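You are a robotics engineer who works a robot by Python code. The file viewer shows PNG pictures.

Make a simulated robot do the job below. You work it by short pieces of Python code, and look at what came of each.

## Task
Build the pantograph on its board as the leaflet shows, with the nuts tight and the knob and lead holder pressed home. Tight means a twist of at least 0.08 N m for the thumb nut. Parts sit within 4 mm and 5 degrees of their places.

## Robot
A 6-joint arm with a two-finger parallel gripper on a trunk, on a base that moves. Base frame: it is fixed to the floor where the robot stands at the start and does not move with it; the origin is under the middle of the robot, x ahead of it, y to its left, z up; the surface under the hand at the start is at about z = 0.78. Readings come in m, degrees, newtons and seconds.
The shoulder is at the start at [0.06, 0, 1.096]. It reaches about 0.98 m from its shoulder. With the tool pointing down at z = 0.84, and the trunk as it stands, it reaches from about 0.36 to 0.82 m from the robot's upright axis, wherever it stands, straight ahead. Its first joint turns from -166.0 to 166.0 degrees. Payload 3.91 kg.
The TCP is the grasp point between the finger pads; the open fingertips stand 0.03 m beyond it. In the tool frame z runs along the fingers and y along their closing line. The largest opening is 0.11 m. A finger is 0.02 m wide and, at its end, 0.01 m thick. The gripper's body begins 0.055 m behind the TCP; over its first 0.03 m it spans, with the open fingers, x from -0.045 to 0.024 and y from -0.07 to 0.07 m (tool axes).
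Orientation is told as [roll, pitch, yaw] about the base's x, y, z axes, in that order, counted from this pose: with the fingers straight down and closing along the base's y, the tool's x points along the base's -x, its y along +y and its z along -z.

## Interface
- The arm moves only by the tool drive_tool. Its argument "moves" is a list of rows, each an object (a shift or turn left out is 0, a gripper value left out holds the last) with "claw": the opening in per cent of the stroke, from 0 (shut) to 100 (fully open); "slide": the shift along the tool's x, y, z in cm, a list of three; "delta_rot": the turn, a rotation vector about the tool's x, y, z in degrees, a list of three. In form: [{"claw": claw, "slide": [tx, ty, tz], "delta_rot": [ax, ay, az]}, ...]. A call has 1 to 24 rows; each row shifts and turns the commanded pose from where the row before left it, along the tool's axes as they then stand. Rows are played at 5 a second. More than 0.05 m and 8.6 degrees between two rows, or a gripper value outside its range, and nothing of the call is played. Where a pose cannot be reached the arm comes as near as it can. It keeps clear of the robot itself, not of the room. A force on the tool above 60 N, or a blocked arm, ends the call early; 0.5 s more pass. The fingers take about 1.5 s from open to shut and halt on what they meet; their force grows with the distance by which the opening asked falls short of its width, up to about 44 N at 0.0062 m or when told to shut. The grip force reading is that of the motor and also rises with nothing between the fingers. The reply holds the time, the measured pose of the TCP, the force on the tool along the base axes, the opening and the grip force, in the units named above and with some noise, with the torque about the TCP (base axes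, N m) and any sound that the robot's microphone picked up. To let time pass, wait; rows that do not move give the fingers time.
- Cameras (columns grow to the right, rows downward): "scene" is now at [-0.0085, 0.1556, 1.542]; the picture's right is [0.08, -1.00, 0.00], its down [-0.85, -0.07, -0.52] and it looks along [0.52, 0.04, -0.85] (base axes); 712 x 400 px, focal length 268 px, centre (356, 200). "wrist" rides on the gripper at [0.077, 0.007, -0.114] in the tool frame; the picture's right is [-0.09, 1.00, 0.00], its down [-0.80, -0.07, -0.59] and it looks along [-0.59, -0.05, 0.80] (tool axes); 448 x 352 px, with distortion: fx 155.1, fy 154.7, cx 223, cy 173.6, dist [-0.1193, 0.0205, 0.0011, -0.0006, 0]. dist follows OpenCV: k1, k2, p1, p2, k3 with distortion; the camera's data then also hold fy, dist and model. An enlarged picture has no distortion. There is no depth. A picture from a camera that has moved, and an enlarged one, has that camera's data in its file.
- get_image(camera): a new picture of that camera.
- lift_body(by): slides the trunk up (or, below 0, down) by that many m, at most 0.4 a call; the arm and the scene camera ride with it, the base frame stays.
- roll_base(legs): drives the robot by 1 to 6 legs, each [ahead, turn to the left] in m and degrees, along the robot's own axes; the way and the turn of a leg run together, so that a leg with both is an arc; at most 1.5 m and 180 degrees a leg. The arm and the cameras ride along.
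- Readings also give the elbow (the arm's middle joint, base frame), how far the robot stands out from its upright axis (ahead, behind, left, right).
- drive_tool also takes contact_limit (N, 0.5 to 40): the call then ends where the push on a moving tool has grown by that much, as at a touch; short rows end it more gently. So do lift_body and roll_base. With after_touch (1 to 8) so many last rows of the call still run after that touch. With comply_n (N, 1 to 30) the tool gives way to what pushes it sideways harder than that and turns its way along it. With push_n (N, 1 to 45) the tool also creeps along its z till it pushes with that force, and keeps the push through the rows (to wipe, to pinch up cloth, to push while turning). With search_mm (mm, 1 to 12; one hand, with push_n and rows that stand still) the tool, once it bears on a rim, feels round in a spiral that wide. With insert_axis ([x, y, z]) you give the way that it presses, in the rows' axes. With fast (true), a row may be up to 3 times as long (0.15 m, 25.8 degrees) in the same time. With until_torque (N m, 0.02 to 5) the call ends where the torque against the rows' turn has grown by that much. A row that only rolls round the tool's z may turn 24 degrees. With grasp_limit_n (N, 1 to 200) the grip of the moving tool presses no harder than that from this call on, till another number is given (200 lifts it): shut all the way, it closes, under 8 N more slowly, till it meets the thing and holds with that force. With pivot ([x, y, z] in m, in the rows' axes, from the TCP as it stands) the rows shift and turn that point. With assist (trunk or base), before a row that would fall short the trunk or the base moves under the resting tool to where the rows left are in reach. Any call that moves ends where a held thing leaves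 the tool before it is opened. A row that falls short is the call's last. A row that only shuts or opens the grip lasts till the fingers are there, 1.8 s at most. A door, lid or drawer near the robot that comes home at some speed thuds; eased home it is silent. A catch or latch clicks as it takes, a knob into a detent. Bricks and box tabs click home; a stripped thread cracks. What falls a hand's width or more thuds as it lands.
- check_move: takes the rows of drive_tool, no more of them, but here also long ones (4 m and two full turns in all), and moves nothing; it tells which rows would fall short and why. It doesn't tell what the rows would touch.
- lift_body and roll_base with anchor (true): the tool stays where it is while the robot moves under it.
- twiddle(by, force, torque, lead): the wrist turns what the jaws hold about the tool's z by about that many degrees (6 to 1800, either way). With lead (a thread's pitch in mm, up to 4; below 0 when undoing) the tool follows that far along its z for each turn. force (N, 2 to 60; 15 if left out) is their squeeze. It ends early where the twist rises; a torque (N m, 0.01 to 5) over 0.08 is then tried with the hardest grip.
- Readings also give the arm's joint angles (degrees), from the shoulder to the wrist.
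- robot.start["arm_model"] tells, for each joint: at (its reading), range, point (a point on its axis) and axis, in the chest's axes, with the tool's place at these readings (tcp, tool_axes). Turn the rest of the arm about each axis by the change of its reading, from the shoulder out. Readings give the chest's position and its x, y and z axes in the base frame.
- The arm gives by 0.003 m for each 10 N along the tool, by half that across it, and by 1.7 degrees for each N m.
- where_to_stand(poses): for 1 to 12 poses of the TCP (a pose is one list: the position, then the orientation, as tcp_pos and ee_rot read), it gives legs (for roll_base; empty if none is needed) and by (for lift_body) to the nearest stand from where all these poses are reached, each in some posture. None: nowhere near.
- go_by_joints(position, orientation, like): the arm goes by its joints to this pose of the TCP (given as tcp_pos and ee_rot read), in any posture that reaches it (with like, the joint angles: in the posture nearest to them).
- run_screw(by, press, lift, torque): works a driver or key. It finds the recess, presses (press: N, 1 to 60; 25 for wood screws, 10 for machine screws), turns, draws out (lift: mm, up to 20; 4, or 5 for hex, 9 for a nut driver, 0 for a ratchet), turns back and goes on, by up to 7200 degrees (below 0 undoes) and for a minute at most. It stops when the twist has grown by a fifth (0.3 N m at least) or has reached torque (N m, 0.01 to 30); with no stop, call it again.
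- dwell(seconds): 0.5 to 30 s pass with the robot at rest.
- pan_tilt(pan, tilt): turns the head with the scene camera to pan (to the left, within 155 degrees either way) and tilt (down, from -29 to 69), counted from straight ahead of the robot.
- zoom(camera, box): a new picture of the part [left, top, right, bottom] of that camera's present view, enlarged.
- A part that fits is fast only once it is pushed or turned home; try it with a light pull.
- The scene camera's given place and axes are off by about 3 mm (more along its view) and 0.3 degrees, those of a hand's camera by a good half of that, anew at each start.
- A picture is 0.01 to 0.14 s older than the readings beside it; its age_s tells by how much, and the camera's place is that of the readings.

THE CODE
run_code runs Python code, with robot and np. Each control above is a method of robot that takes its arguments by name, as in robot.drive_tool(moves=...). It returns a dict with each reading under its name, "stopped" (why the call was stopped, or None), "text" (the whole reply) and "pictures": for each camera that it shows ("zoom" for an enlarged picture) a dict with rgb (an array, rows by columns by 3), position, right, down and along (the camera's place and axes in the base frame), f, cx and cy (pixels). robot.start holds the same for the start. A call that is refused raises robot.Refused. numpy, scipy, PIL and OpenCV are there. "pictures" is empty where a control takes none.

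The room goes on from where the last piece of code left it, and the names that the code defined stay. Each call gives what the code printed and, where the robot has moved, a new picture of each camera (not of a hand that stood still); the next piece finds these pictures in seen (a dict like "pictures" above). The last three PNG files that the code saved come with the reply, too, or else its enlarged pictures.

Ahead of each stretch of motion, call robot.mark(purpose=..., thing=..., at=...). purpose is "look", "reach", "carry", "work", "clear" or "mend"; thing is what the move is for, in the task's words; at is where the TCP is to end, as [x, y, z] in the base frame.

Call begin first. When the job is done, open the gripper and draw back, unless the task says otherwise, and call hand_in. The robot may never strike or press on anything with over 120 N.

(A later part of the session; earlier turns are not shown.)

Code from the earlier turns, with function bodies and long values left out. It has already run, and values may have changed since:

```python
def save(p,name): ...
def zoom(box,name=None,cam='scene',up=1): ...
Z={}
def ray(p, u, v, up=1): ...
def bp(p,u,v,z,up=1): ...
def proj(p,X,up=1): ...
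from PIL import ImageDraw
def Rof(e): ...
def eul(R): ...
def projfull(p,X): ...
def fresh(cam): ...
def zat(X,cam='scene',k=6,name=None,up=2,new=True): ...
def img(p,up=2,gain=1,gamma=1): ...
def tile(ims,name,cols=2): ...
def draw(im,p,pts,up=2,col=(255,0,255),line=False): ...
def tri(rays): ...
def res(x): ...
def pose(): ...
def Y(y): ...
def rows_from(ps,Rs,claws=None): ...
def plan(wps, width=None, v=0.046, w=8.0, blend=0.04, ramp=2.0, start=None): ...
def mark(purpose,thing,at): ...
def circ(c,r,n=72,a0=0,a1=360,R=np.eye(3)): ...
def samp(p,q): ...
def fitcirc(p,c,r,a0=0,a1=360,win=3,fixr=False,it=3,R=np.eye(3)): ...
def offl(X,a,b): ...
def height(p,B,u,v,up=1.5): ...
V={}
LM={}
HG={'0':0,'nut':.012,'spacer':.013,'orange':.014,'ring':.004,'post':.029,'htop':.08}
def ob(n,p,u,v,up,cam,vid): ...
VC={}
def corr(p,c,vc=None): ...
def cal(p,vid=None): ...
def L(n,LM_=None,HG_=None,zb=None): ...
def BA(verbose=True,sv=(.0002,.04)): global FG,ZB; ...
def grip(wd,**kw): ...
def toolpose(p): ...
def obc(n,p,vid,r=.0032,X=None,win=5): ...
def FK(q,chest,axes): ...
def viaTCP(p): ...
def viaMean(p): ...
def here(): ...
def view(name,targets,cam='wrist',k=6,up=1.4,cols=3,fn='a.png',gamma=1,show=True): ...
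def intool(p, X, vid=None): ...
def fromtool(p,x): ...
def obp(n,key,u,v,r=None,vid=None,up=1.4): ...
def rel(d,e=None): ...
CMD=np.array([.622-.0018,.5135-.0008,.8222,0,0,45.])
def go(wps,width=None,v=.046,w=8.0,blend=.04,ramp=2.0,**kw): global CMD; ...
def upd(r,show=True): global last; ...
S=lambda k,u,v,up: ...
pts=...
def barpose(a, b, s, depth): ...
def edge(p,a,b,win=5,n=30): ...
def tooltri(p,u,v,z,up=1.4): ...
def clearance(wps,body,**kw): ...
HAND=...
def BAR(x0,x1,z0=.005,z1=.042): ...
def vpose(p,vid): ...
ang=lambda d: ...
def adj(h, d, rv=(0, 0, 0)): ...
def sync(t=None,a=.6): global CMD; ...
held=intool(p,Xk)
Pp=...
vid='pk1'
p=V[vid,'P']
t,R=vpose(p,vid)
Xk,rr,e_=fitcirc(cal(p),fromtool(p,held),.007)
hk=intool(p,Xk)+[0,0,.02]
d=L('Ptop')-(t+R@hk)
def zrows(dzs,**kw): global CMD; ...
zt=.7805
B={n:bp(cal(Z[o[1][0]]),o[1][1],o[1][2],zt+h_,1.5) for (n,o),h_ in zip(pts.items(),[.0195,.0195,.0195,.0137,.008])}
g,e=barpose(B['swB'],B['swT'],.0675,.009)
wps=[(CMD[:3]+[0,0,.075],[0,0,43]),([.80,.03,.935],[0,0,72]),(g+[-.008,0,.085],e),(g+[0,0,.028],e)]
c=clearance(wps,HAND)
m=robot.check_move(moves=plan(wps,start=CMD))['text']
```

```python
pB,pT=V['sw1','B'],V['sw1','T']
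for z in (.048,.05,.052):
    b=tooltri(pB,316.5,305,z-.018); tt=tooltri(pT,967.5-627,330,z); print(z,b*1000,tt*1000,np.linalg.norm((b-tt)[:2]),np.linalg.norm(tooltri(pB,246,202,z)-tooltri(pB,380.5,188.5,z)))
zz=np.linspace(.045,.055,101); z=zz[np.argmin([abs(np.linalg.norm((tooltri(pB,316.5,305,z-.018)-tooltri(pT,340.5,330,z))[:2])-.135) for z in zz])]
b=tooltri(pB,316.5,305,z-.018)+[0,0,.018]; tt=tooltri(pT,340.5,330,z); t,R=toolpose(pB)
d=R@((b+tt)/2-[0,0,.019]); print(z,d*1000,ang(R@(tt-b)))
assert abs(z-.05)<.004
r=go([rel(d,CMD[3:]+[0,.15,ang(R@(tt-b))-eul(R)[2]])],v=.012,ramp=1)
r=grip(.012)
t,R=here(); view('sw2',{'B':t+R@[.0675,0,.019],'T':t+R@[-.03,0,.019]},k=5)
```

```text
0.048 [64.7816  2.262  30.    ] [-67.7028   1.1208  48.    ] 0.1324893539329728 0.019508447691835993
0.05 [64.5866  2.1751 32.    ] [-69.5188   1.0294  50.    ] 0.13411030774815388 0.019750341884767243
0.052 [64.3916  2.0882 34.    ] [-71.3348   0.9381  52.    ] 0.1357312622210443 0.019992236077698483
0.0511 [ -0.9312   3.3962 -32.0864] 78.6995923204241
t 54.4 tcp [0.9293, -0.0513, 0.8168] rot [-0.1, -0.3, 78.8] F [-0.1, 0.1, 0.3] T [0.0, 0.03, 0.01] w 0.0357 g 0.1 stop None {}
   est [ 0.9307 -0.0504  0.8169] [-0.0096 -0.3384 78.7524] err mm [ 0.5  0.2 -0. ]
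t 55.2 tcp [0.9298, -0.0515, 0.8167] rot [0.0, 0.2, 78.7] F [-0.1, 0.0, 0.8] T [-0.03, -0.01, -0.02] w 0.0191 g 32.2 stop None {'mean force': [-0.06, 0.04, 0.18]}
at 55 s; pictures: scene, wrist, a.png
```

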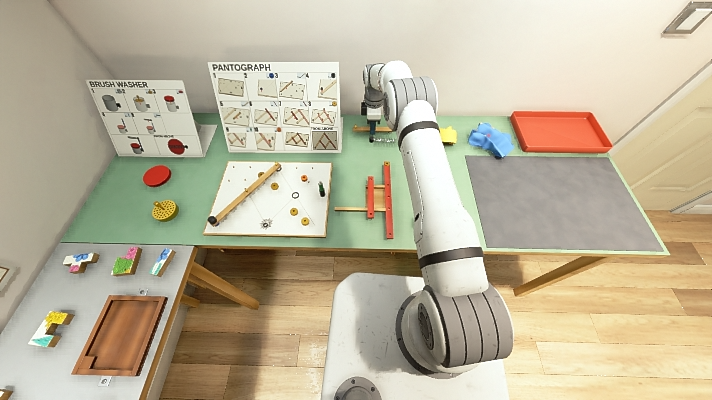

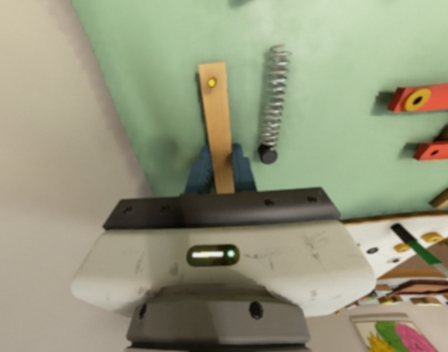

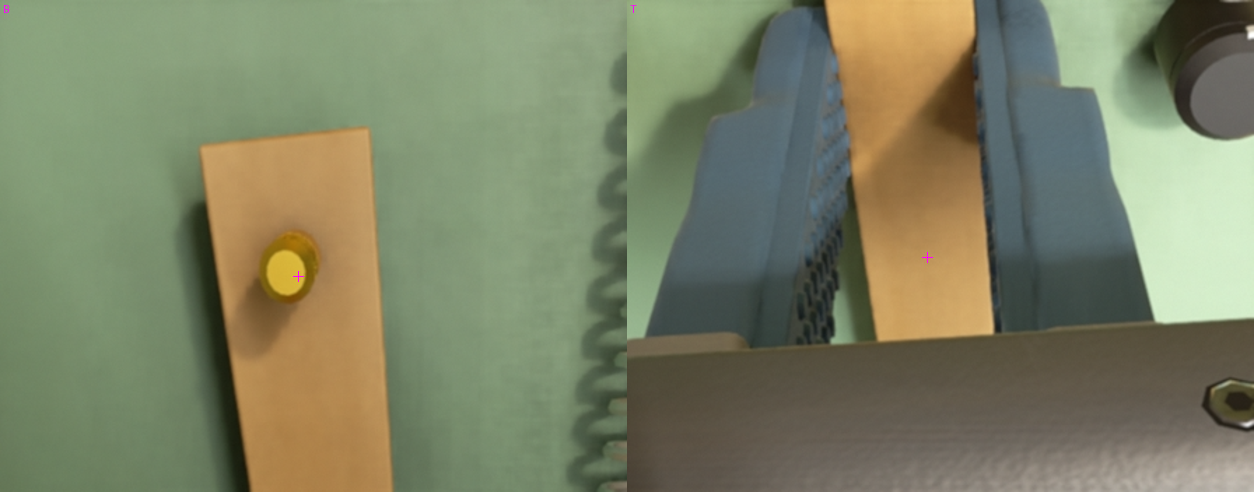

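```python
def baredges(p,x0,x1,z,y0=0):
    # centre line of the held bar's top face in the tool frame
    out=[]
    for s in (-1,1):
        E=edge(cal(p),fromtool(p,[x0,y0+s*.01,z]),fromtool(p,[x1,y0+s*.01,z]),win=5)
        X=np.array([tooltri(p,u,v,z,1) for u,v in E]); out.append(np.median(X,0))
    return (out[0]+out[1])/2,out[1][1]-out[0][1]
hz=.0185
hB=tooltri(V['sw2','B'],286,272.5,hz-.018)+[0,0,.018]
print(hB*1000,np.linalg.norm(tooltri(V['sw2','B'],200,146,hz)-tooltri(V['sw2','B'],369.5,127,hz)),baredges(V['sw2','B'],.075,.05,hz),baredges(V['sw2','T'],-.03,-.052,hz))
Bp,Tp=L('B'),L('T'); yaw=ang(Tp-Bp); print(yaw,np.linalg.norm((Tp-Bp)[:2]))
o=Y(yaw)@hB; tgt=np.array([Bp[0]-o[0],Bp[1]-o[1],.839])
wps=[(CMD[:3]+[-.008,0,.085],CMD[3:]),([.76,.01,.96],[0,0,100]),([tgt[0]-.005,tgt[1],.955],[0,0,yaw]),(tgt,[0,0,yaw])]
c=clearance(wps,np.r_[HAND,BAR(-.08,.08,0,.04)]); m=robot.check_move(moves=plan(wps,start=CMD))['text']; print(c,m)
assert min(c[1].values())>.03 and m.startswith('every')
mark('carry','short wood bar',[tgt[0],tgt[1],.829])
r=go(wps)
t,R=here(); vid='sw3'
view(vid,{'B':t+R@hB,'T':t+R@[-.03,0,.019],'nut3b':L('nut3b')},k=5)
view(vid,{'nut4':L('nut4'),'nut2b':L('nut2b'),'orange':L('orange')},k=5,show=False)
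view('sw3s',{'T':Tp+[0,0,.01],'B':Bp+[0,0,.01]},cam='scene',k=12,up=1,fn='b.png',cols=2)
```

```text
[69.5764 -0.0478 18.5   ] 0.01958588172614835 (array([0.0625, 0.0001, 0.0185]), np.float64(0.0198413522549917)) (array([-0.041 , -0.0001,  0.0185]), np.float64(0.019914746058486706))
133.41755816958235 0.13492167581373465
(17, {'rod': 0.129, 'holder': 0.047, 'leaflet': 0.03}) every row is in reach
Traceback (most recent call last):
  File "code41", line 16, in <module>
    assert min(c[1].values())>.03 and m.startswith('every')
           ^^^^^^^^^^^^^^^^^^^^^^^^^^^^^^^^^^^^^^^^^^^^^^^^
AssertionError
at 55 s; pictures: scene, wrist
```

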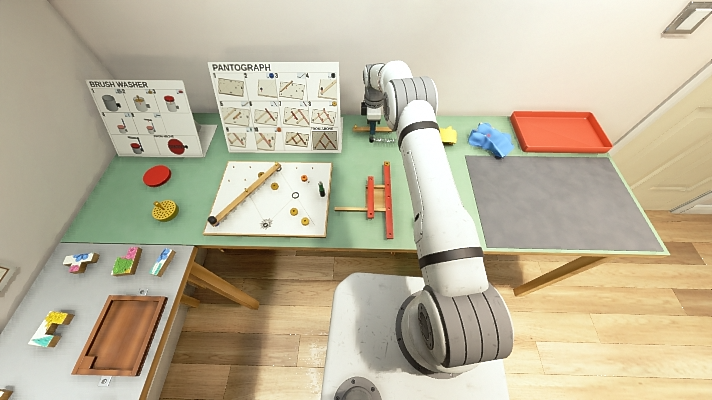

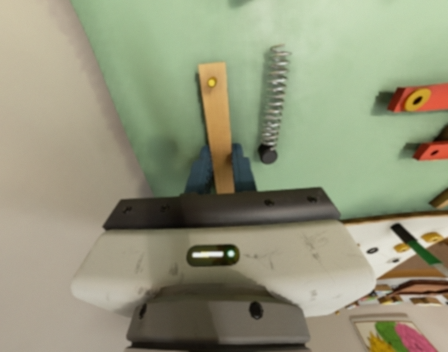

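```python
wps=[(CMD[:3]+[-.008,0,.085],CMD[3:]),([.76,-.02,.96],[0,0,100]),([tgt[0]-.005,tgt[1],.955],[0,0,yaw]),(tgt,[0,0,yaw])]
c=clearance(wps,np.r_[HAND,BAR(-.08,.08,0,.04)]); print(c)
assert min(c[1].values())>.03
mark('carry','short wood bar',[tgt[0],tgt[1],.829])
r=go(wps)
t,R=here(); vid='sw3'
view(vid,{'B':t+R@hB,'T':t+R@[-.03,0,.019],'nut3b':L('nut3b')},k=5)
view(vid,{'nut4':L('nut4'),'nut2b':L('nut2b'),'orange':L('orange')},k=5,show=False)
view('sw3s',{'T':Tp+[0,0,.01],'B':Bp+[0,0,.01]},cam='scene',k=12,up=1,fn='b.png',cols=2)
```

```text
(18, {'rod': 0.109, 'holder': 0.046, 'leaflet': 0.04})
t 59.3 tcp [0.6332, 0.3134, 0.8383] rot [0.0, -0.1, 133.5] F [-1.1, 0.8, 0.1] T [0.0, 0.0, 0.0] w 0.0187 g 44.1 stop None {}
   est [0.6332 0.3132 0.8384] [ -0.1515   0.0245 133.4675] err mm [-0.9  0.3 -0.6]
at 59 s; pictures: scene, wrist, a.png, b.png
```

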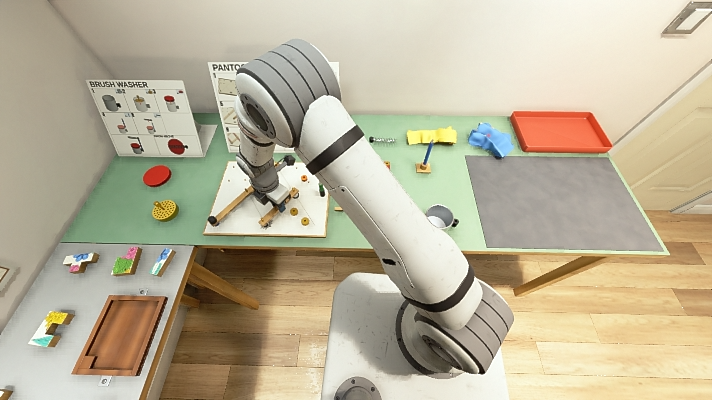

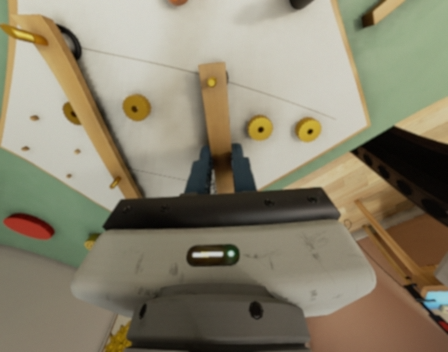

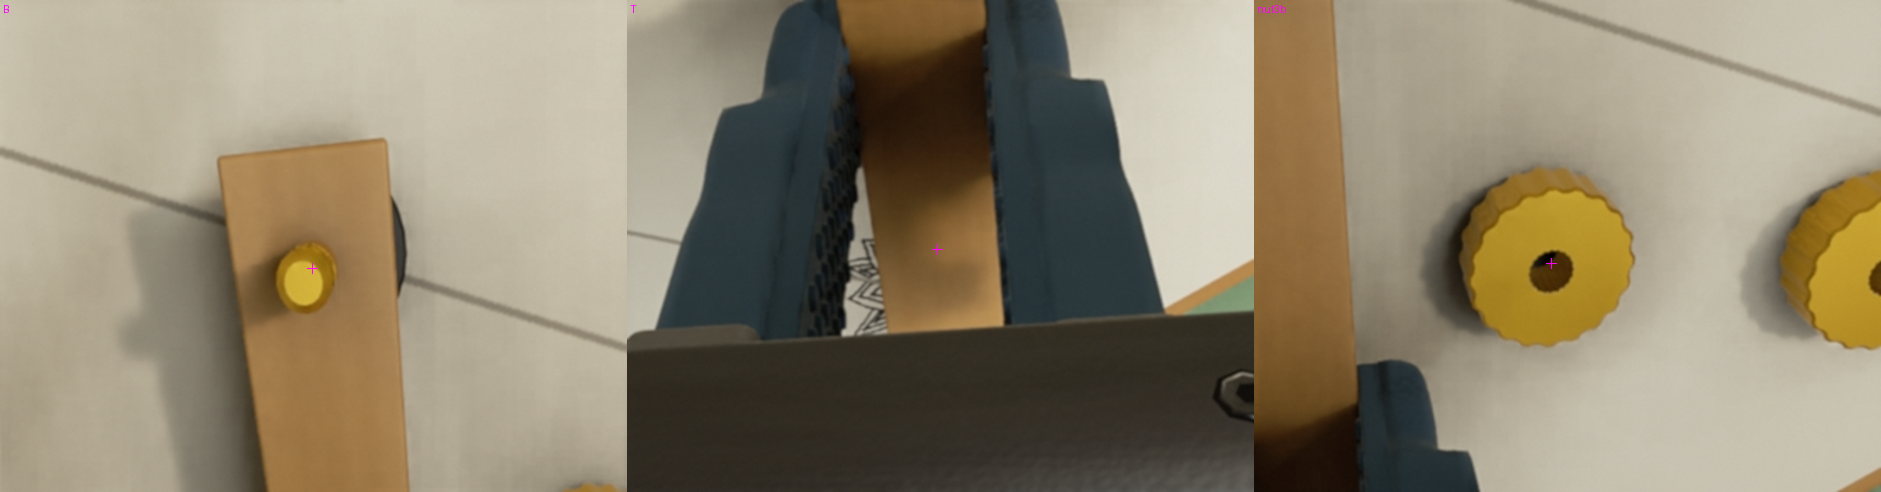

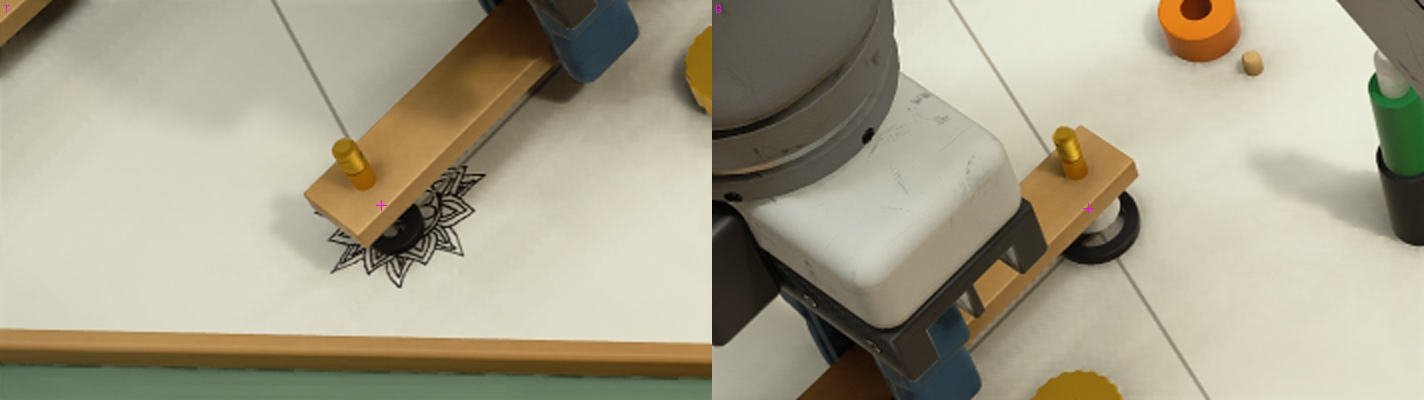

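```python
for n in ('nut3b','nut4','nut2b'): obc(n,V[vid,n],vid,win=8)
BA(sv=(.0006,.04))
p=V[vid,'B']; t,R=vpose(p,vid)
X,rr,e_=fitcirc(cal(p),fromtool(p,hB-[0,0,.018]),.002); hB=intool(p,X)+[0,0,.018]; hT=np.array([hB[0]-.135,-.0001,hz])
fB=t+R@(hB+[0,0,.0195]); fT=t+R@(hT+[0,0,.0195]); print(hB*1000,rr,'B off',(L('B')-fB)*1000,'T off',(L('T')-[0,0,.0038]-fT)*1000)
view(vid,{'sA':L('A')+[0,0,.03],'sM':L('M')+[0,0,.03],'E':L('E')},k=5)
```

```text
nut3b [0.6171 0.2706 0.8024] d 6.55 e 0.04
nut4 [0.5759 0.2384 0.8024] d 6.56 e 0.02
nut2b [0.7276 0.3296 0.8024] d 6.70 e 0.04
scene [-0.22 -1.47 -5.73] [ 0.01 -0.27  0.12] wrist [ 1.08 -0.95 -0.23] [-0.1  -0.21 -0.01] sd [0.15 0.56 0.92] [0.05 0.04 0.05]
ZB 0.7919 +- 0.0011 fg [0.0098 0.0301 0.001 ] od [ 0.0005 -0.0002  0.0009] {'nut': 11.0, 'spacer': 12.1, 'orange': 12.1, 'ring': 3.8, 'post': 30.3, 'htop': 79.8, 'knob': 20.0, '0': 0.0}
rms px 0.53 [('P', 's1', 1.6), ('knob', 's1', 2.3), ('T', 'lw3', 1.3)]
view corr max {'g2o': (0.34, 0.03), 'g3o': (0.9, 0.02), 'gk': (0.36, 0.03), 'gso': (0.67, 0.06), 'h1': (0.51, 0.04), 'lw3': (0.46, 0.08), 'pk1': (0.83, 0.05), 'ps1': (0.59, 0.02), 'ps2': (0.19, 0.01), 's0': (0.12, 0.03), 's1': (0.21, 0.01), 's2': (0.11, 0.01), 'sw3': (0.68, 0.02), 'w0': (0.55, 0.04)}
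[69.7394 -0.0372 18.5   ] 0.0020581822381798096 B off [ 0.0029  0.265  -8.3145] T off [ 0.1668  0.2695 -8.2116]
at 59 s; pictures: a.png
```

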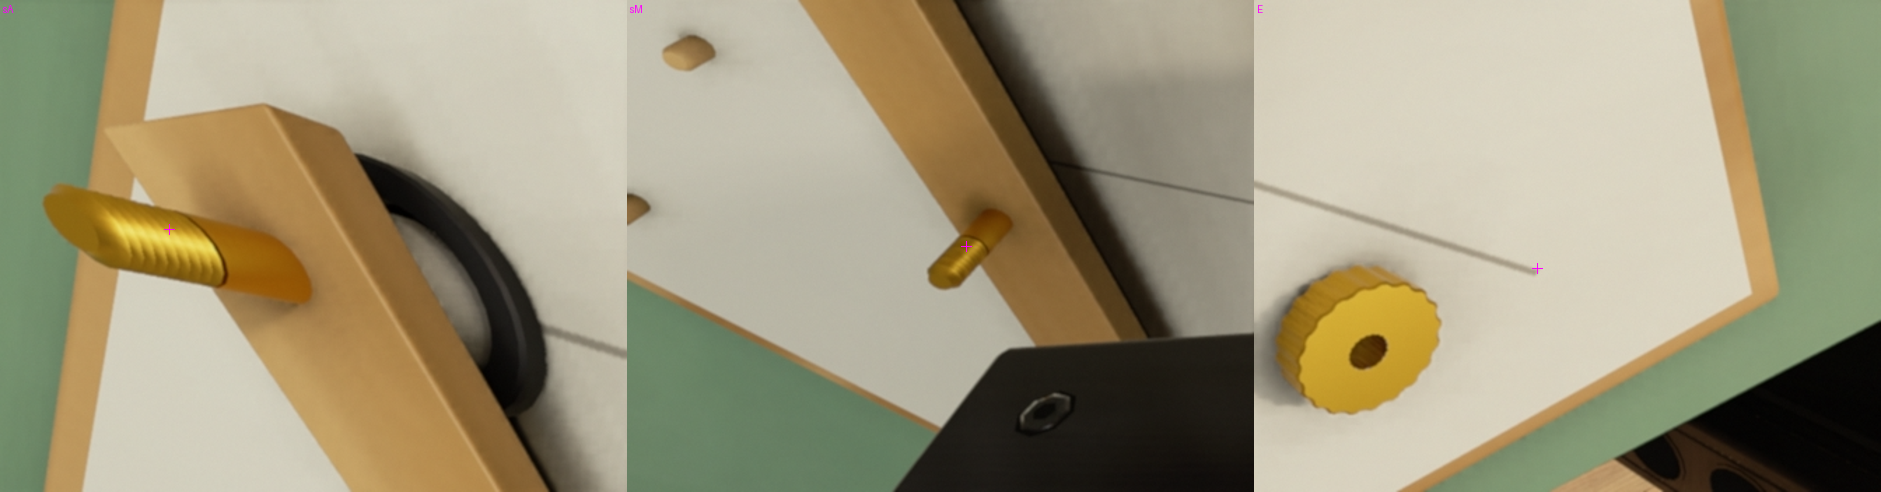

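```python
obp('E',(vid,'E'),1537,272.5); obp('NR',(vid,'E'),1752,292.5)
HG['stud']=.037; LM['sA']=[*L('A')[:2],'stud']; LM['sM']=[*L('M')[:2],'stud']
obp('sA',(vid,'sA'),71,224); obp('sM',(vid,'sM'),940.5,278.5)
obp('sA',('sw1s','A'),525.5,149.5,up=1.3); obp('sM',('sw1s','A'),173,458.5,up=1.3); obc('nut2b',V['sw1s','A'],'sw1s'); obc('nut1',V['sw1s','A'],'sw1s'); obc('orange',V['sw1s','A'],'sw1s',r=.0045)
z0=here()[0][2]
r=go([rel([0,.0002,-.0105])],v=.003,ramp=1,contact_limit=4)
print('down',(z0-here()[0][2])*1000)
view('sw4s',{'T':Tp+[0,0,.0195],'B':Bp+[0,0,.0195]},cam='scene',k=12,up=1,fn='b.png',cols=2)
```

```text
nut2b [0.7279 0.3287 0.8028] d 6.59 e 0.04
nut1 [0.7824 0.3724 0.8028] d 6.60 e 0.05
orange [0.7428 0.2278 0.8039] d 8.99 e 0.03
t 60.9 tcp [0.6334, 0.3129, 0.8304] rot [0.1, 0.0, 133.5] F [-0.1, 0.6, 0.4] T [-0.06, -0.03, 0.0] w 0.0187 g 43.7 stop stopped in row 5: the force on the tool changed by as much as was asked; the commanded pose now lies on the row's line, as far along as the tool got {}
   est [0.6338 0.3134 0.8295] [ -0.1273   0.103  133.4106] err mm [-0.3  0.2  1. ]
down 8.905094496972854
at 61 s; pictures: scene, wrist, b.png
```

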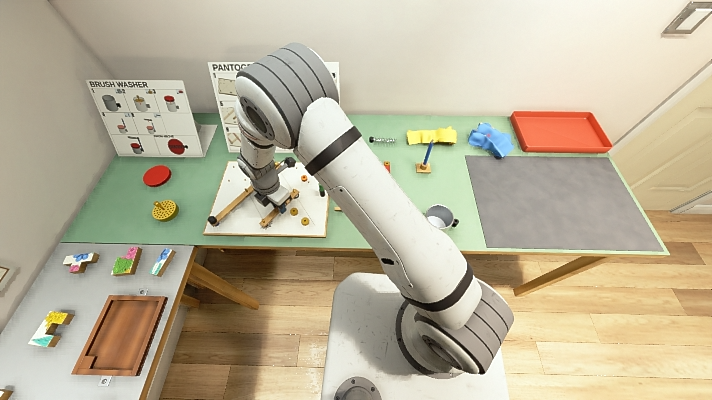

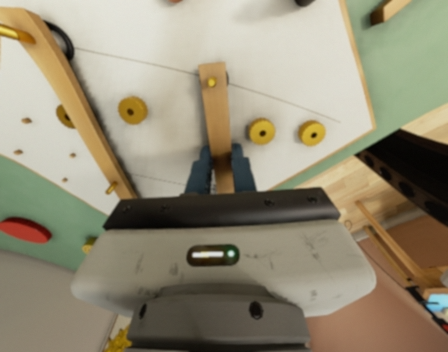

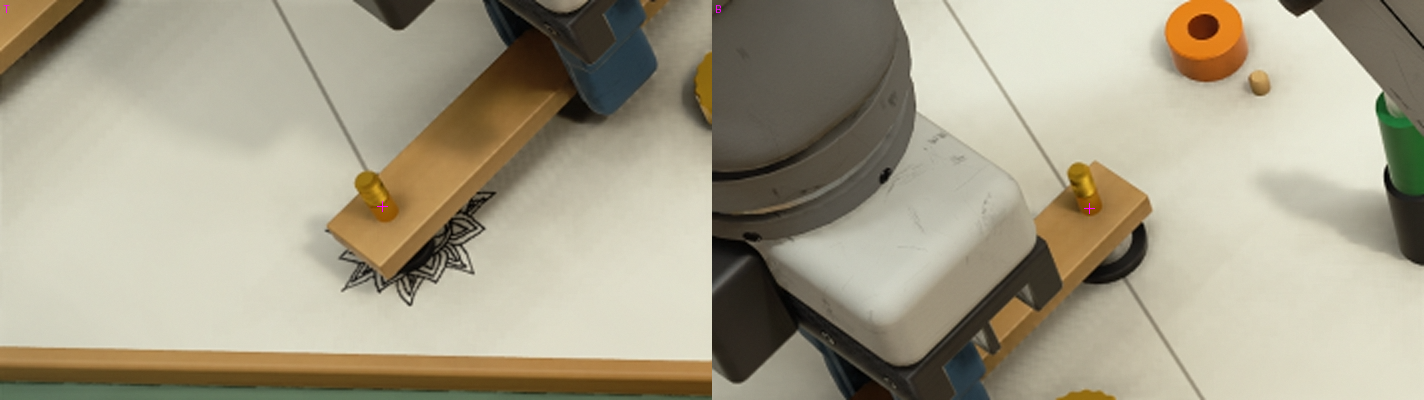

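```python
BA(False,sv=(.0006,.04)); print(HG['stud'],L('sA')-L('A'),L('sM')-L('M'))
RB={}
for n,k,u,v in [('sr_far','sR1',751,187),('sr_near','sR2',676,498),('lrB','sR1',893,379),('lr4','sR2',871,487),('lrA','sR2',824,720),('lr2','sR1',914,275)]:
    X0,_,_=fitcirc(cal(Z['r'],'s0'),bp(cal(Z['r'],'s0'),u,v,.80,2),.0036); X,rr,e_=fitcirc(cal(Z[k],'s1'),X0,.0036,win=4); RB[n]=X
    print(n,X,rr*2,e_,tri([ray(cal(Z['r'],'s0'),*proj(cal(Z['r'],'s0'),X0)),ray(cal(Z[k],'s1'),*proj(cal(Z[k],'s1'),X))]))
print(np.linalg.norm(RB['lrA']-RB['lrB']),np.linalg.norm(RB['sr_far']-RB['sr_near']))
g,e=barpose(RB['lrB'],RB['lrA'],.082,.008); print(g,e)
wps=[(CMD[:3]+[0,0,.10],[0,0,135]),(g+[0,.01,.11],e),(g+[0,0,.028],e)]
c=clearance(wps,HAND); m=robot.check_move(moves=plan(wps+[(g,e)],start=CMD))['text']; print(c,m)
```

```text
0.03765323092473648 [0.0004 0.001  0.0377] [-0.      0.0007  0.0377]
sr_far [0.6973 0.0039 0.8   ] 0.007257819118479702 0.03868642357546359 (array([0.6961, 0.0045, 0.8017]), [0.25, 0.25])
sr_near [0.5648 0.0312 0.8   ] 0.007368786350225232 0.020724427067541296 (array([0.5639, 0.0316, 0.8018]), [0.2, 0.2])
lrB [ 0.6184 -0.039   0.8   ] 0.006958716570701414 0.03601023657838698 (array([ 0.617 , -0.0383,  0.8022]), [0.22, 0.22])
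lr4 [ 0.5742 -0.0299  0.8   ] 0.006919422795106097 0.025068904016756655 (array([ 0.5729, -0.0292,  0.8023]), [0.2, 0.2])
lrA [ 0.4858 -0.0118  0.8   ] 0.006954481220882973 0.0263277020985766 (array([ 0.4848, -0.0111,  0.8025]), [0.19, 0.19])
lr2 [ 0.6626 -0.0481  0.8   ] 0.0068761296788667145 0.042035705804132295 (array([ 0.6613, -0.0474,  0.802 ]), [0.23, 0.23])
0.13532218756356293 0.13522170010606324
[ 0.538  -0.0225  0.822 ] [  0.      -0.     168.3948]
(13, {'rod': 0.149, 'holder': 0.071, 'leaflet': 0.21}) every row is in reach
at 61 s; pictures: scene, wrist
```

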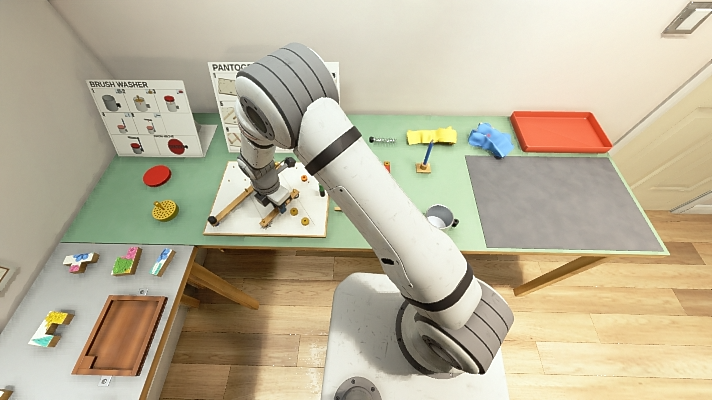

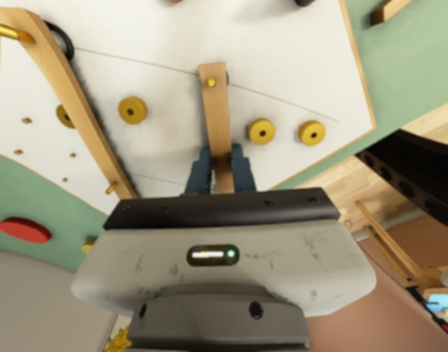

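```python
mark('clear','short wood bar',CMD[:3]+[0,0,.05]); grip(.033); sync()
wps=[(CMD[:3]+[0,0,.10],[0,0,134]),(g+[0,.01,.11],e),(g+[0,0,.028],e)]
mark('reach','long red bar',g)
r=go(wps); print(r['joint angles'])
view('lr1',{'B':RB['lrB'],'A':RB['lrA']+[.02,0,0]},k=5)
view('lr1s',{'A':L('A')+[-.06,0,.02],'T':L('T')+[.05,0,.02]},cam='scene',k=7,up=1.3,fn='b.png',cols=2)
```

```text
t 61.7 tcp [0.6335, 0.3129, 0.8301] rot [0.1, 0.0, 133.5] F [0.6, 0.0, -0.2] T [0.01, 0.0, -0.04] w 0.0325 g 0.0 stop None {'mean force': [-0.31, 0.01, 0.21]}
t 64.8 tcp [0.5397, -0.0228, 0.8498] rot [-0.3, -0.1, 168.5] F [1.0, 0.6, 0.7] T [0.01, 0.02, -0.02] w 0.0325 g 0.2 stop None {}
   est [ 0.539  -0.0229  0.85  ] [ -0.2942  -0.0022 168.3395] err mm [ 0.9 -0.4 -0. ]
[-14.8, 31.9, 0.0, 139.7, 2.2, 8.5, -170.8]
at 65 s; pictures: scene, wrist, a.png, b.png
```

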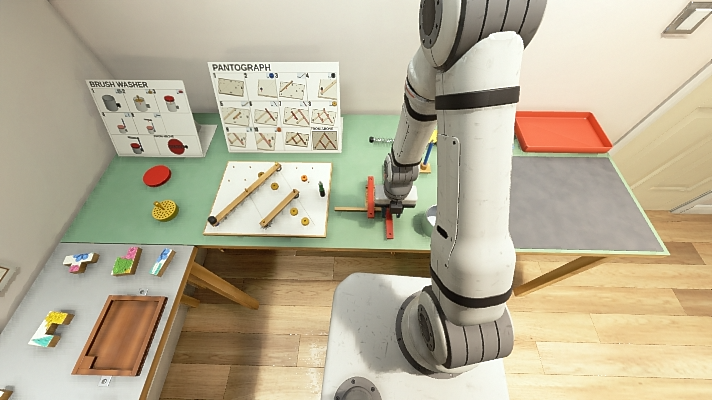

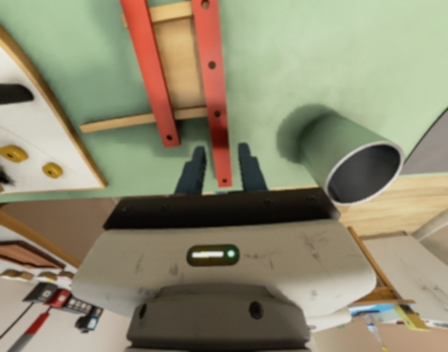

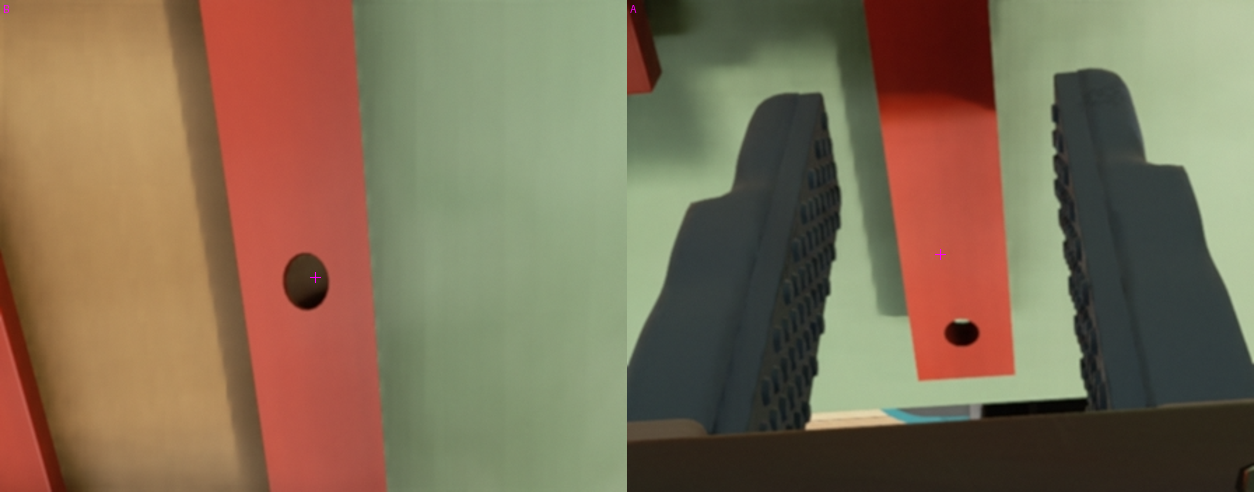

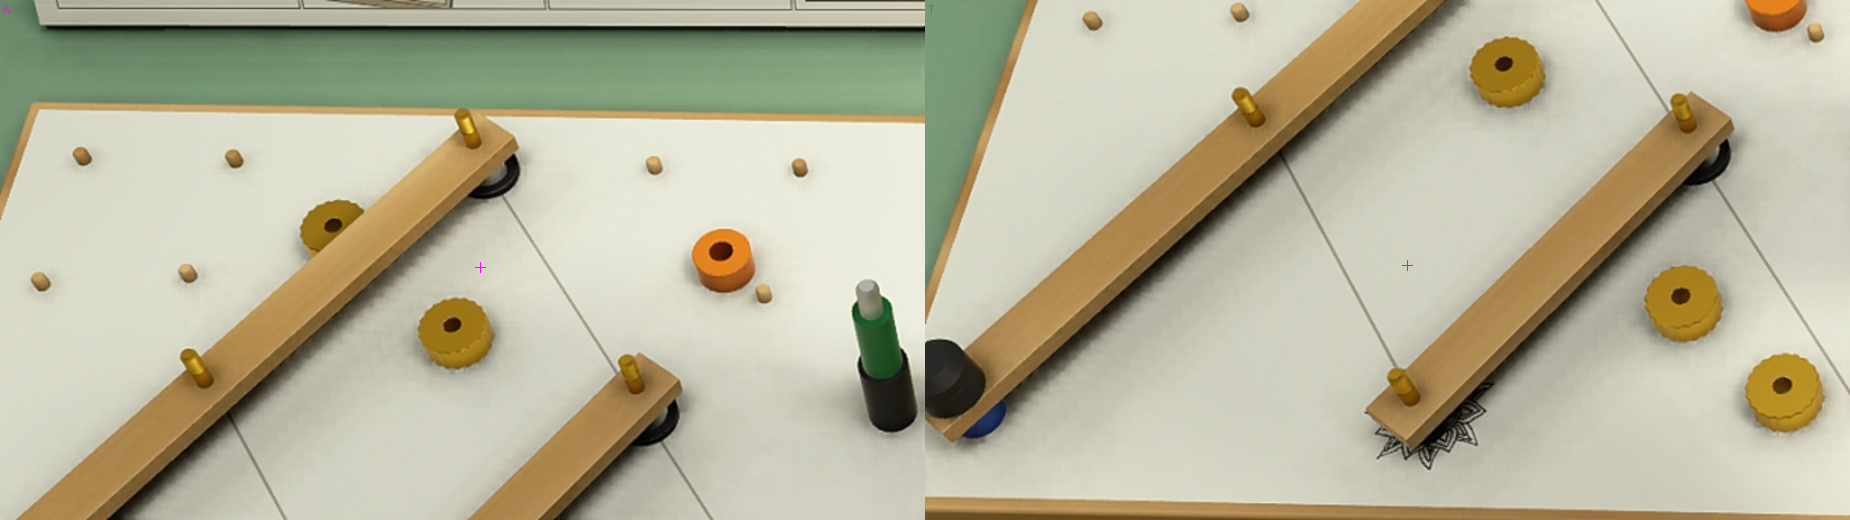

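```python
LM['sB']=[*L('B')[:2],'stud']; LM['sT']=[*L('T')[:2],'stud']
def studs(vid,names,cam='scene',k=24,up=.7,fn='a.png',gamma=.8,v=None):
    view(vid,{n:L(n)-[0,0,.008] for n in names},cam=cam,k=k,show=False); ims=[]
    for n in names:
        p=V[vid,n]; im=img(p,up,gamma=gamma); q=cal(p,v)
        draw(im,q,circ(L(n),.00205),up,line=True); draw(im,q,circ(L(n)-[0,0,.018],.003),up,line=True,col=(0,255,255)); ims.append(im)
    tile(ims,fn,min(4,len(ims)))
studs('lr1s',['sA','sB','sM','sT'],v='sw1s')
def holes(pa,ua,va,pb,ub,vb,z0,r=.0035):
    z=z0
    for _ in range(3):
        hs=[]
        for p,u,v in ((pa,ua,va),(pb,ub,vb)):
            X,rr,e_=fitcirc(cal(p),fromtool(p,tooltri(p,u%627,v%492,z)),r,R=toolpose(p)[1]); hs.append(intool(p,X))
        z=(z+.114)*.135/np.linalg.norm(hs[0]-hs[1])-.114
    return hs
b,a=holes(V['lr1','B'],306,281,V['lr1','A'],961.5,332,.05); print(b*1000,a*1000)
```

```text
[80.6411 -1.5326 50.2083] [-54.3583  -1.5087  50.2083]
at 65 s; pictures: a.png
```

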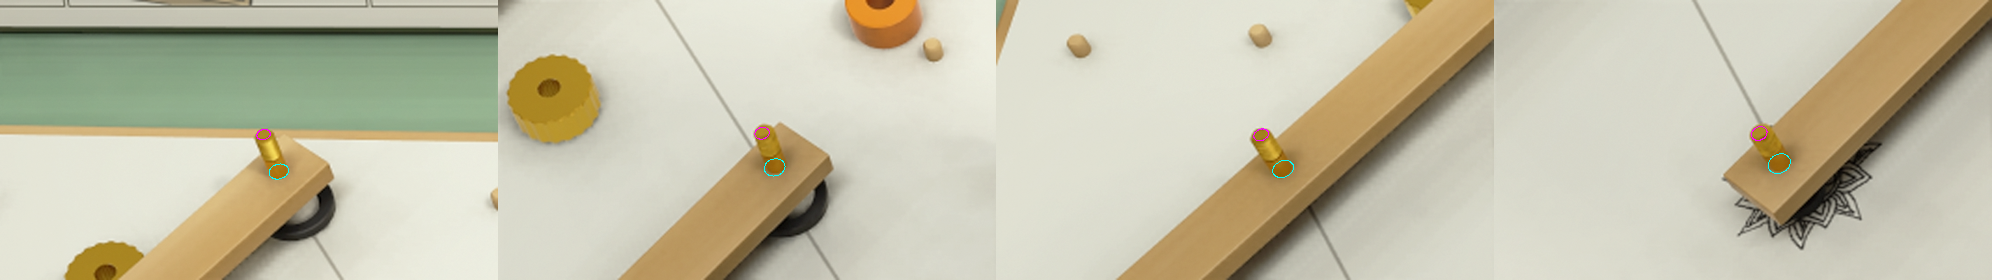

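```python
def crop(p,X,half):
    u,v=proj(p,X); H,Wd=p['rgb'].shape[:2]; u0=int(np.clip(u-half,0,Wd-2*half)); v0=int(np.clip(v-half,0,H-2*half))
    q=dict(p); q['rgb']=p['rgb'][v0:v0+2*half,u0:u0+2*half]; q['cx']=p['cx']-u0; q['cy']=p['cy']-v0; return q
CR={}
def studs(vid,names,v=None,half=45,up=5,fn='b.png',gamma=.9):
    ims=[]
    for n in names:
        q=crop(cal(V[vid,n],v),L(n)-[0,0,.009],half); CR[n]=q; im=img(q,up,gamma=gamma)
        d=ImageDraw.Draw(im)
        for c,r_,col in ((L(n),.00205,(255,0,255)),(L(n)-[0,0,.018],.003,(0,255,255))):
            for u,w in proj(q,circ(c,r_,13),up): d.ellipse([u-1,w-1,u+1,w+1],fill=col)
        ims.append(im)
    tile(ims,fn,min(4,len(ims)))
studs('lr1s',['sA','sB','sM','sT'],v='sw1s')
t,R=toolpose(V['lr1','B']); d=R@(a+(b-a)*.053/.135-[0,0,.021]); print(d*1000)
r=go([rel(d,CMD[3:]+[.15,0,0])],v=.012,ramp=1)
r=grip(.012)
t,R=here(); view('lr2',{'B':t+R@[.082,0,.021],'A':t+R@[-.04,0,.021]},k=5)
```

```text
[ -0.9945   1.9084 -29.2001]
t 66.0 tcp [0.5385, -0.0221, 0.8219] rot [0.2, 0.0, 168.4] F [0.3, 0.1, -0.4] T [0.01, 0.0, -0.02] w 0.0325 g 0.0 stop None {}
   est [ 0.538  -0.0219  0.8217] [  0.1627  -0.1517 168.3525] err mm [ 1.  -1.2  0.9]
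t 66.9 tcp [0.5386, -0.0221, 0.8218] rot [0.2, 0.0, 168.4] F [0.2, -0.5, 0.7] T [0.01, 0.03, 0.0] w 0.0191 g 31.9 stop None {'mean force': [-0.27, -0.2, 0.13]}
at 67 s; pictures: scene, wrist, b.png, a.png
```

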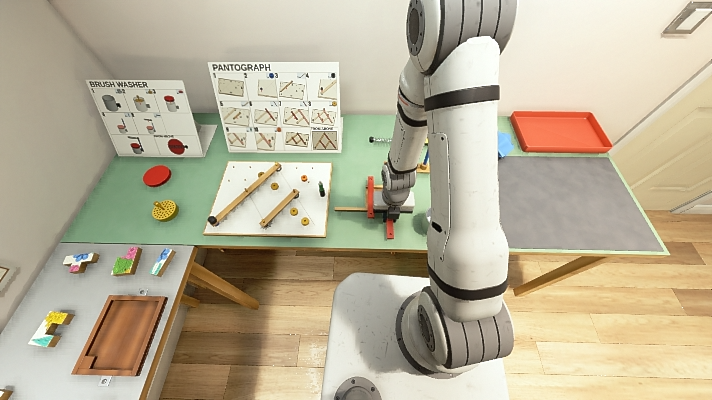

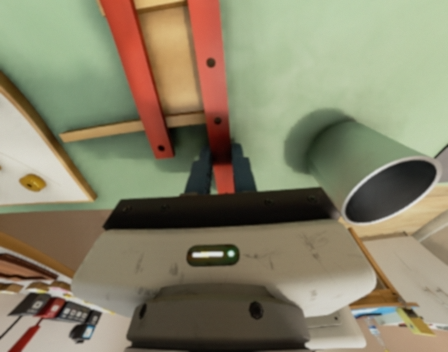

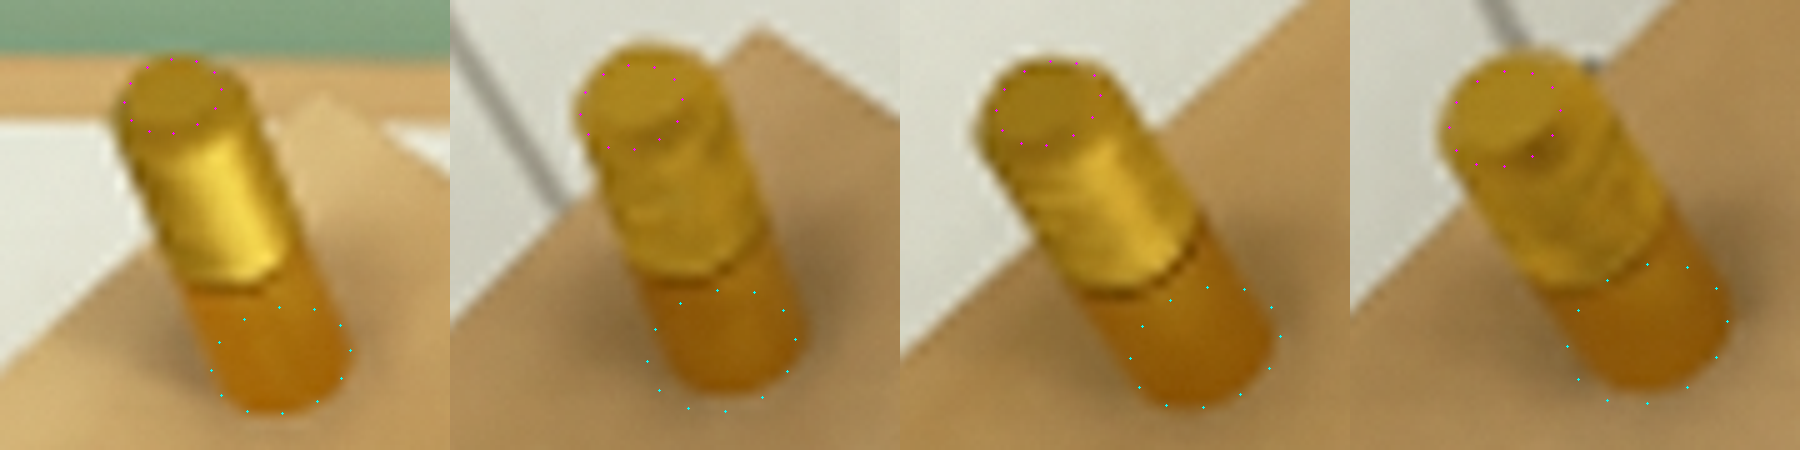

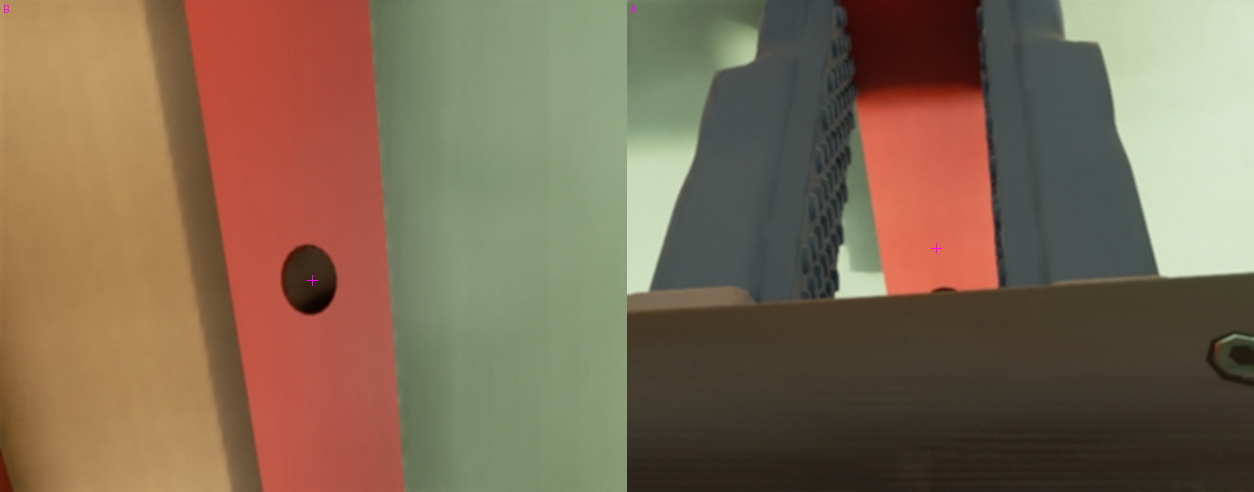

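```python
def obcrop(n,u,v,vid,key,up=5,half=45):
    q=CR[n]; p=V[key]; ob(n,p,(u%(2*half*up))/up+p['cx']-q['cx'],v/up+p['cy']-q['cy'],1,'wrist' if p['rgb'].shape[1]==448 else 'scene',vid)
obcrop('sB',641,94,'sw1s',('lr1s','sB')); obcrop('sT',1513,105,'sw1s',('lr1s','sT'))
BA(False,sv=(.0006,.04)); print(np.linalg.norm(L('sA')-L('sB')),np.linalg.norm(L('sM')-L('sT')),np.linalg.norm(L('sB')-L('sT')))
hz=.0218; p=V['lr2','B']; X,rr,e_=fitcirc(cal(p),fromtool(p,tooltri(p,309,279.5,hz)),.0035); hB=intool(p,X)
print(hB*1000,rr,baredges(V['lr2','A'],-.025,-.048,hz),tooltri(V['lr2','A'],945-627,287.5,hz))
yaw=ang(L('sA')-L('sB')); o=Y(yaw)@hB; sB=L('sB'); tgt=np.array([sB[0]-o[0],sB[1]-o[1],sB[2]+.005+.0075+hz])
sync()
wps=[(CMD[:3]+[0,.003,.125],CMD[3:]-[0,0,2]),([tgt[0],tgt[1],.95],[0,0,yaw]),(tgt,[0,0,yaw])]
c=clearance(wps,np.r_[HAND,BAR(-.066,.232,.015,.035)],w=8.3); m=robot.check_move(moves=plan(wps,start=CMD,v=.08,w=16))['text']; print(c,m,tgt,yaw)
assert min(c[1].values())>.03 and m.startswith('every')
mark('carry','long red bar',tgt-[0,0,.023])
r=go(wps,w=8.3)
t,R=here(); vid='lr3'
view(vid,{'B':t+R@hB,'A':t+R@[-.03,0,.021],'orange':L('orange')},k=5)
view(vid,{'nut3b':L('nut3b'),'nut2b':L('nut2b'),'sM':L('sM'),'sT':L('sT')},k=5,show=False)
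view('lr3s',{'sA':L('sA'),'sB':L('sB')},cam='scene',k=12,up=1,fn='b.png',cols=2)
```

```text
0.13525829537613707 0.1348809142910785 0.1350214150595661
[82.0748 -0.4722 21.8003] 0.0035083331847789 (array([-0.0365,  0.0001,  0.0218]), np.float64(0.01972024592763094)) [-0.0498  0.0007  0.0218]
(23, {'rod': 0.067, 'holder': 0.042, 'leaflet': 0.08}) every row is in reach [0.7571 0.2957 0.8638] 23.926653663578733
t 72.1 tcp [0.7554, 0.2964, 0.8636] rot [-0.1, -0.6, 24.2] F [0.4, -0.7, -0.6] T [0.01, -0.03, 0.02] w 0.019 g 43.9 stop None {}
   est [0.7561 0.2959 0.8637] [-0.0238 -0.577  24.2657] err mm [-1.   0.2 -0.1]
at 72 s; pictures: scene, wrist, a.png, b.png
```

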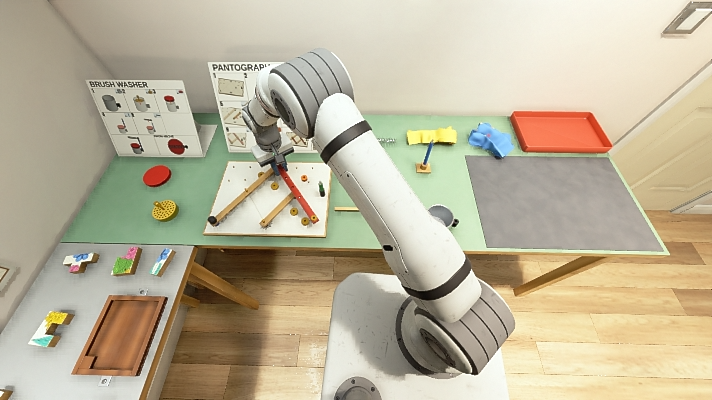

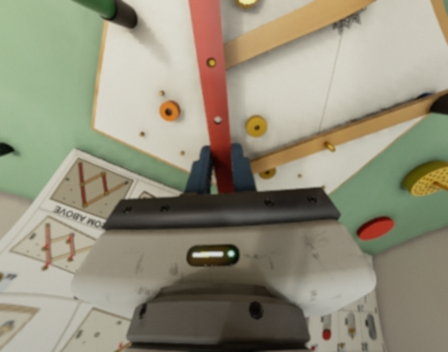

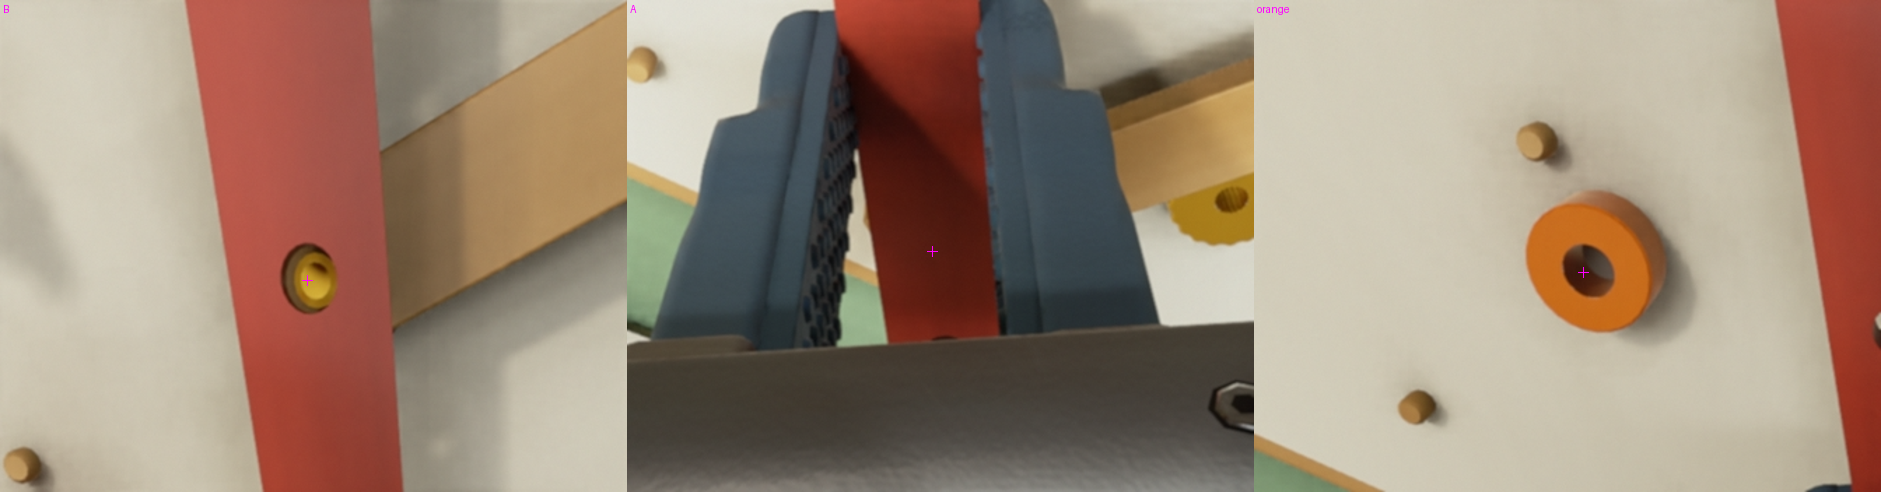

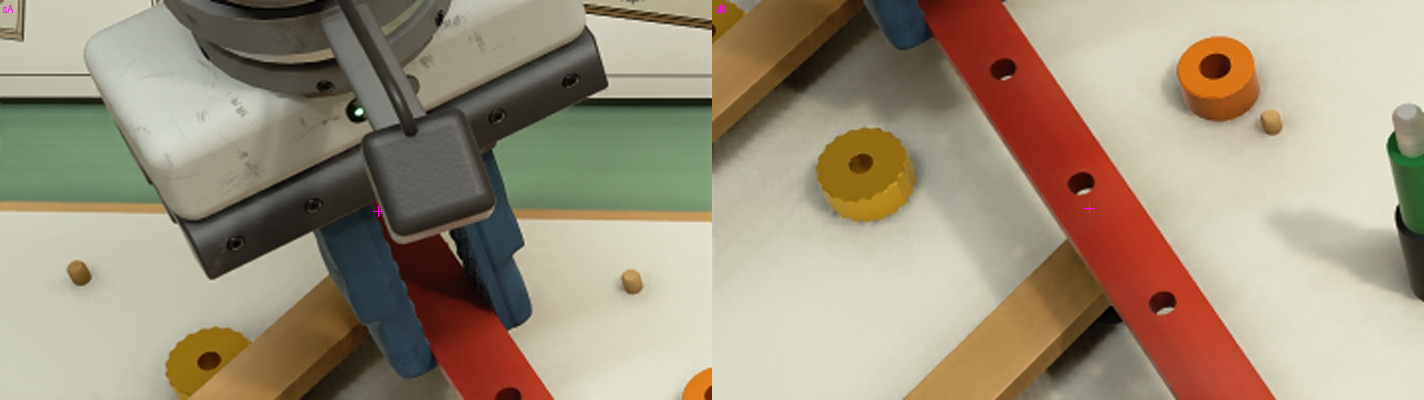

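```python
obp('sB',(vid,'B'),316,280,.00205); obp('orange',(vid,'orange'),1589,270.5,.0045); obc('nut2b',V[vid,'nut2b'],vid,win=7); obp('nut1',(vid,'A'),1231.5,199,.0033)
BA(False,sv=(.0006,.04)); studs(vid,['sM','sB'],v=vid,half=60,up=3)
def two(vid,p,hB,hA,nB,nA):
    t,R=vpose(p,vid); wB=t+R@hB; wA=t+R@hA; dB=L(nB)-wB; dA=L(nA)-wA
    dy=ang(L(nA)-L(nB))-ang(wA-wB); print('dB',dB*1000,'dA',dA*1000,'dyaw',dy,'tool',eul(R))
    tilt=np.degrees(np.cross(R[:,2],[0,0,-1.])); return (dA+dB)/2,dy,tilt
p=V[vid,'B']; X,rr,e_=fitcirc(cal(p),fromtool(p,hB),.0035,win=2,fixr=True); hB2=intool(p,X)
c,wd=baredges(V[vid,'A'],-.025,-.048,hz); print(hB2*1000,c*1000,wd,tooltri(V[vid,'A'],946-627,337,hz)*1000)
hA=hB+(c-hB)/np.linalg.norm(c-hB)*.135; print(hA*1000)
d,dy,tilt=two(vid,p,hB+[0,0,.0075],hA+[0,0,.0075],'sB','sA'); print(tilt)
```

```text
sB [0.6816 0.2621 0.8295] d 4.02 e 0.02
orange [0.7423 0.2288 0.8041] d 8.87 e 0.02
nut2b [0.7276 0.329  0.8029] d 6.60 e 0.04
nut1 [0.7819 0.3726 0.8029] d 6.55 e 0.03
Traceback (most recent call last):
  File "code50", line 3, in <module>
    BA(False,sv=(.0006,.04)); studs(vid,['sM','sB'],v=vid,half=60,up=3)
                              ~~~~~^^^^^^^^^^^^^^^^^^^^^^^^^^^^^^^^^^^^
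  File "code48", line 9, in studs
    q=crop(cal(V[vid,n],v),L(n)-[0,0,.009],half); CR[n]=q; im=img(q,up,gamma=gamma)
               ~^^^^^^^
KeyError: ('lr3', 'sB')
at 72 s; pictures: none, as the robot has not moved
```

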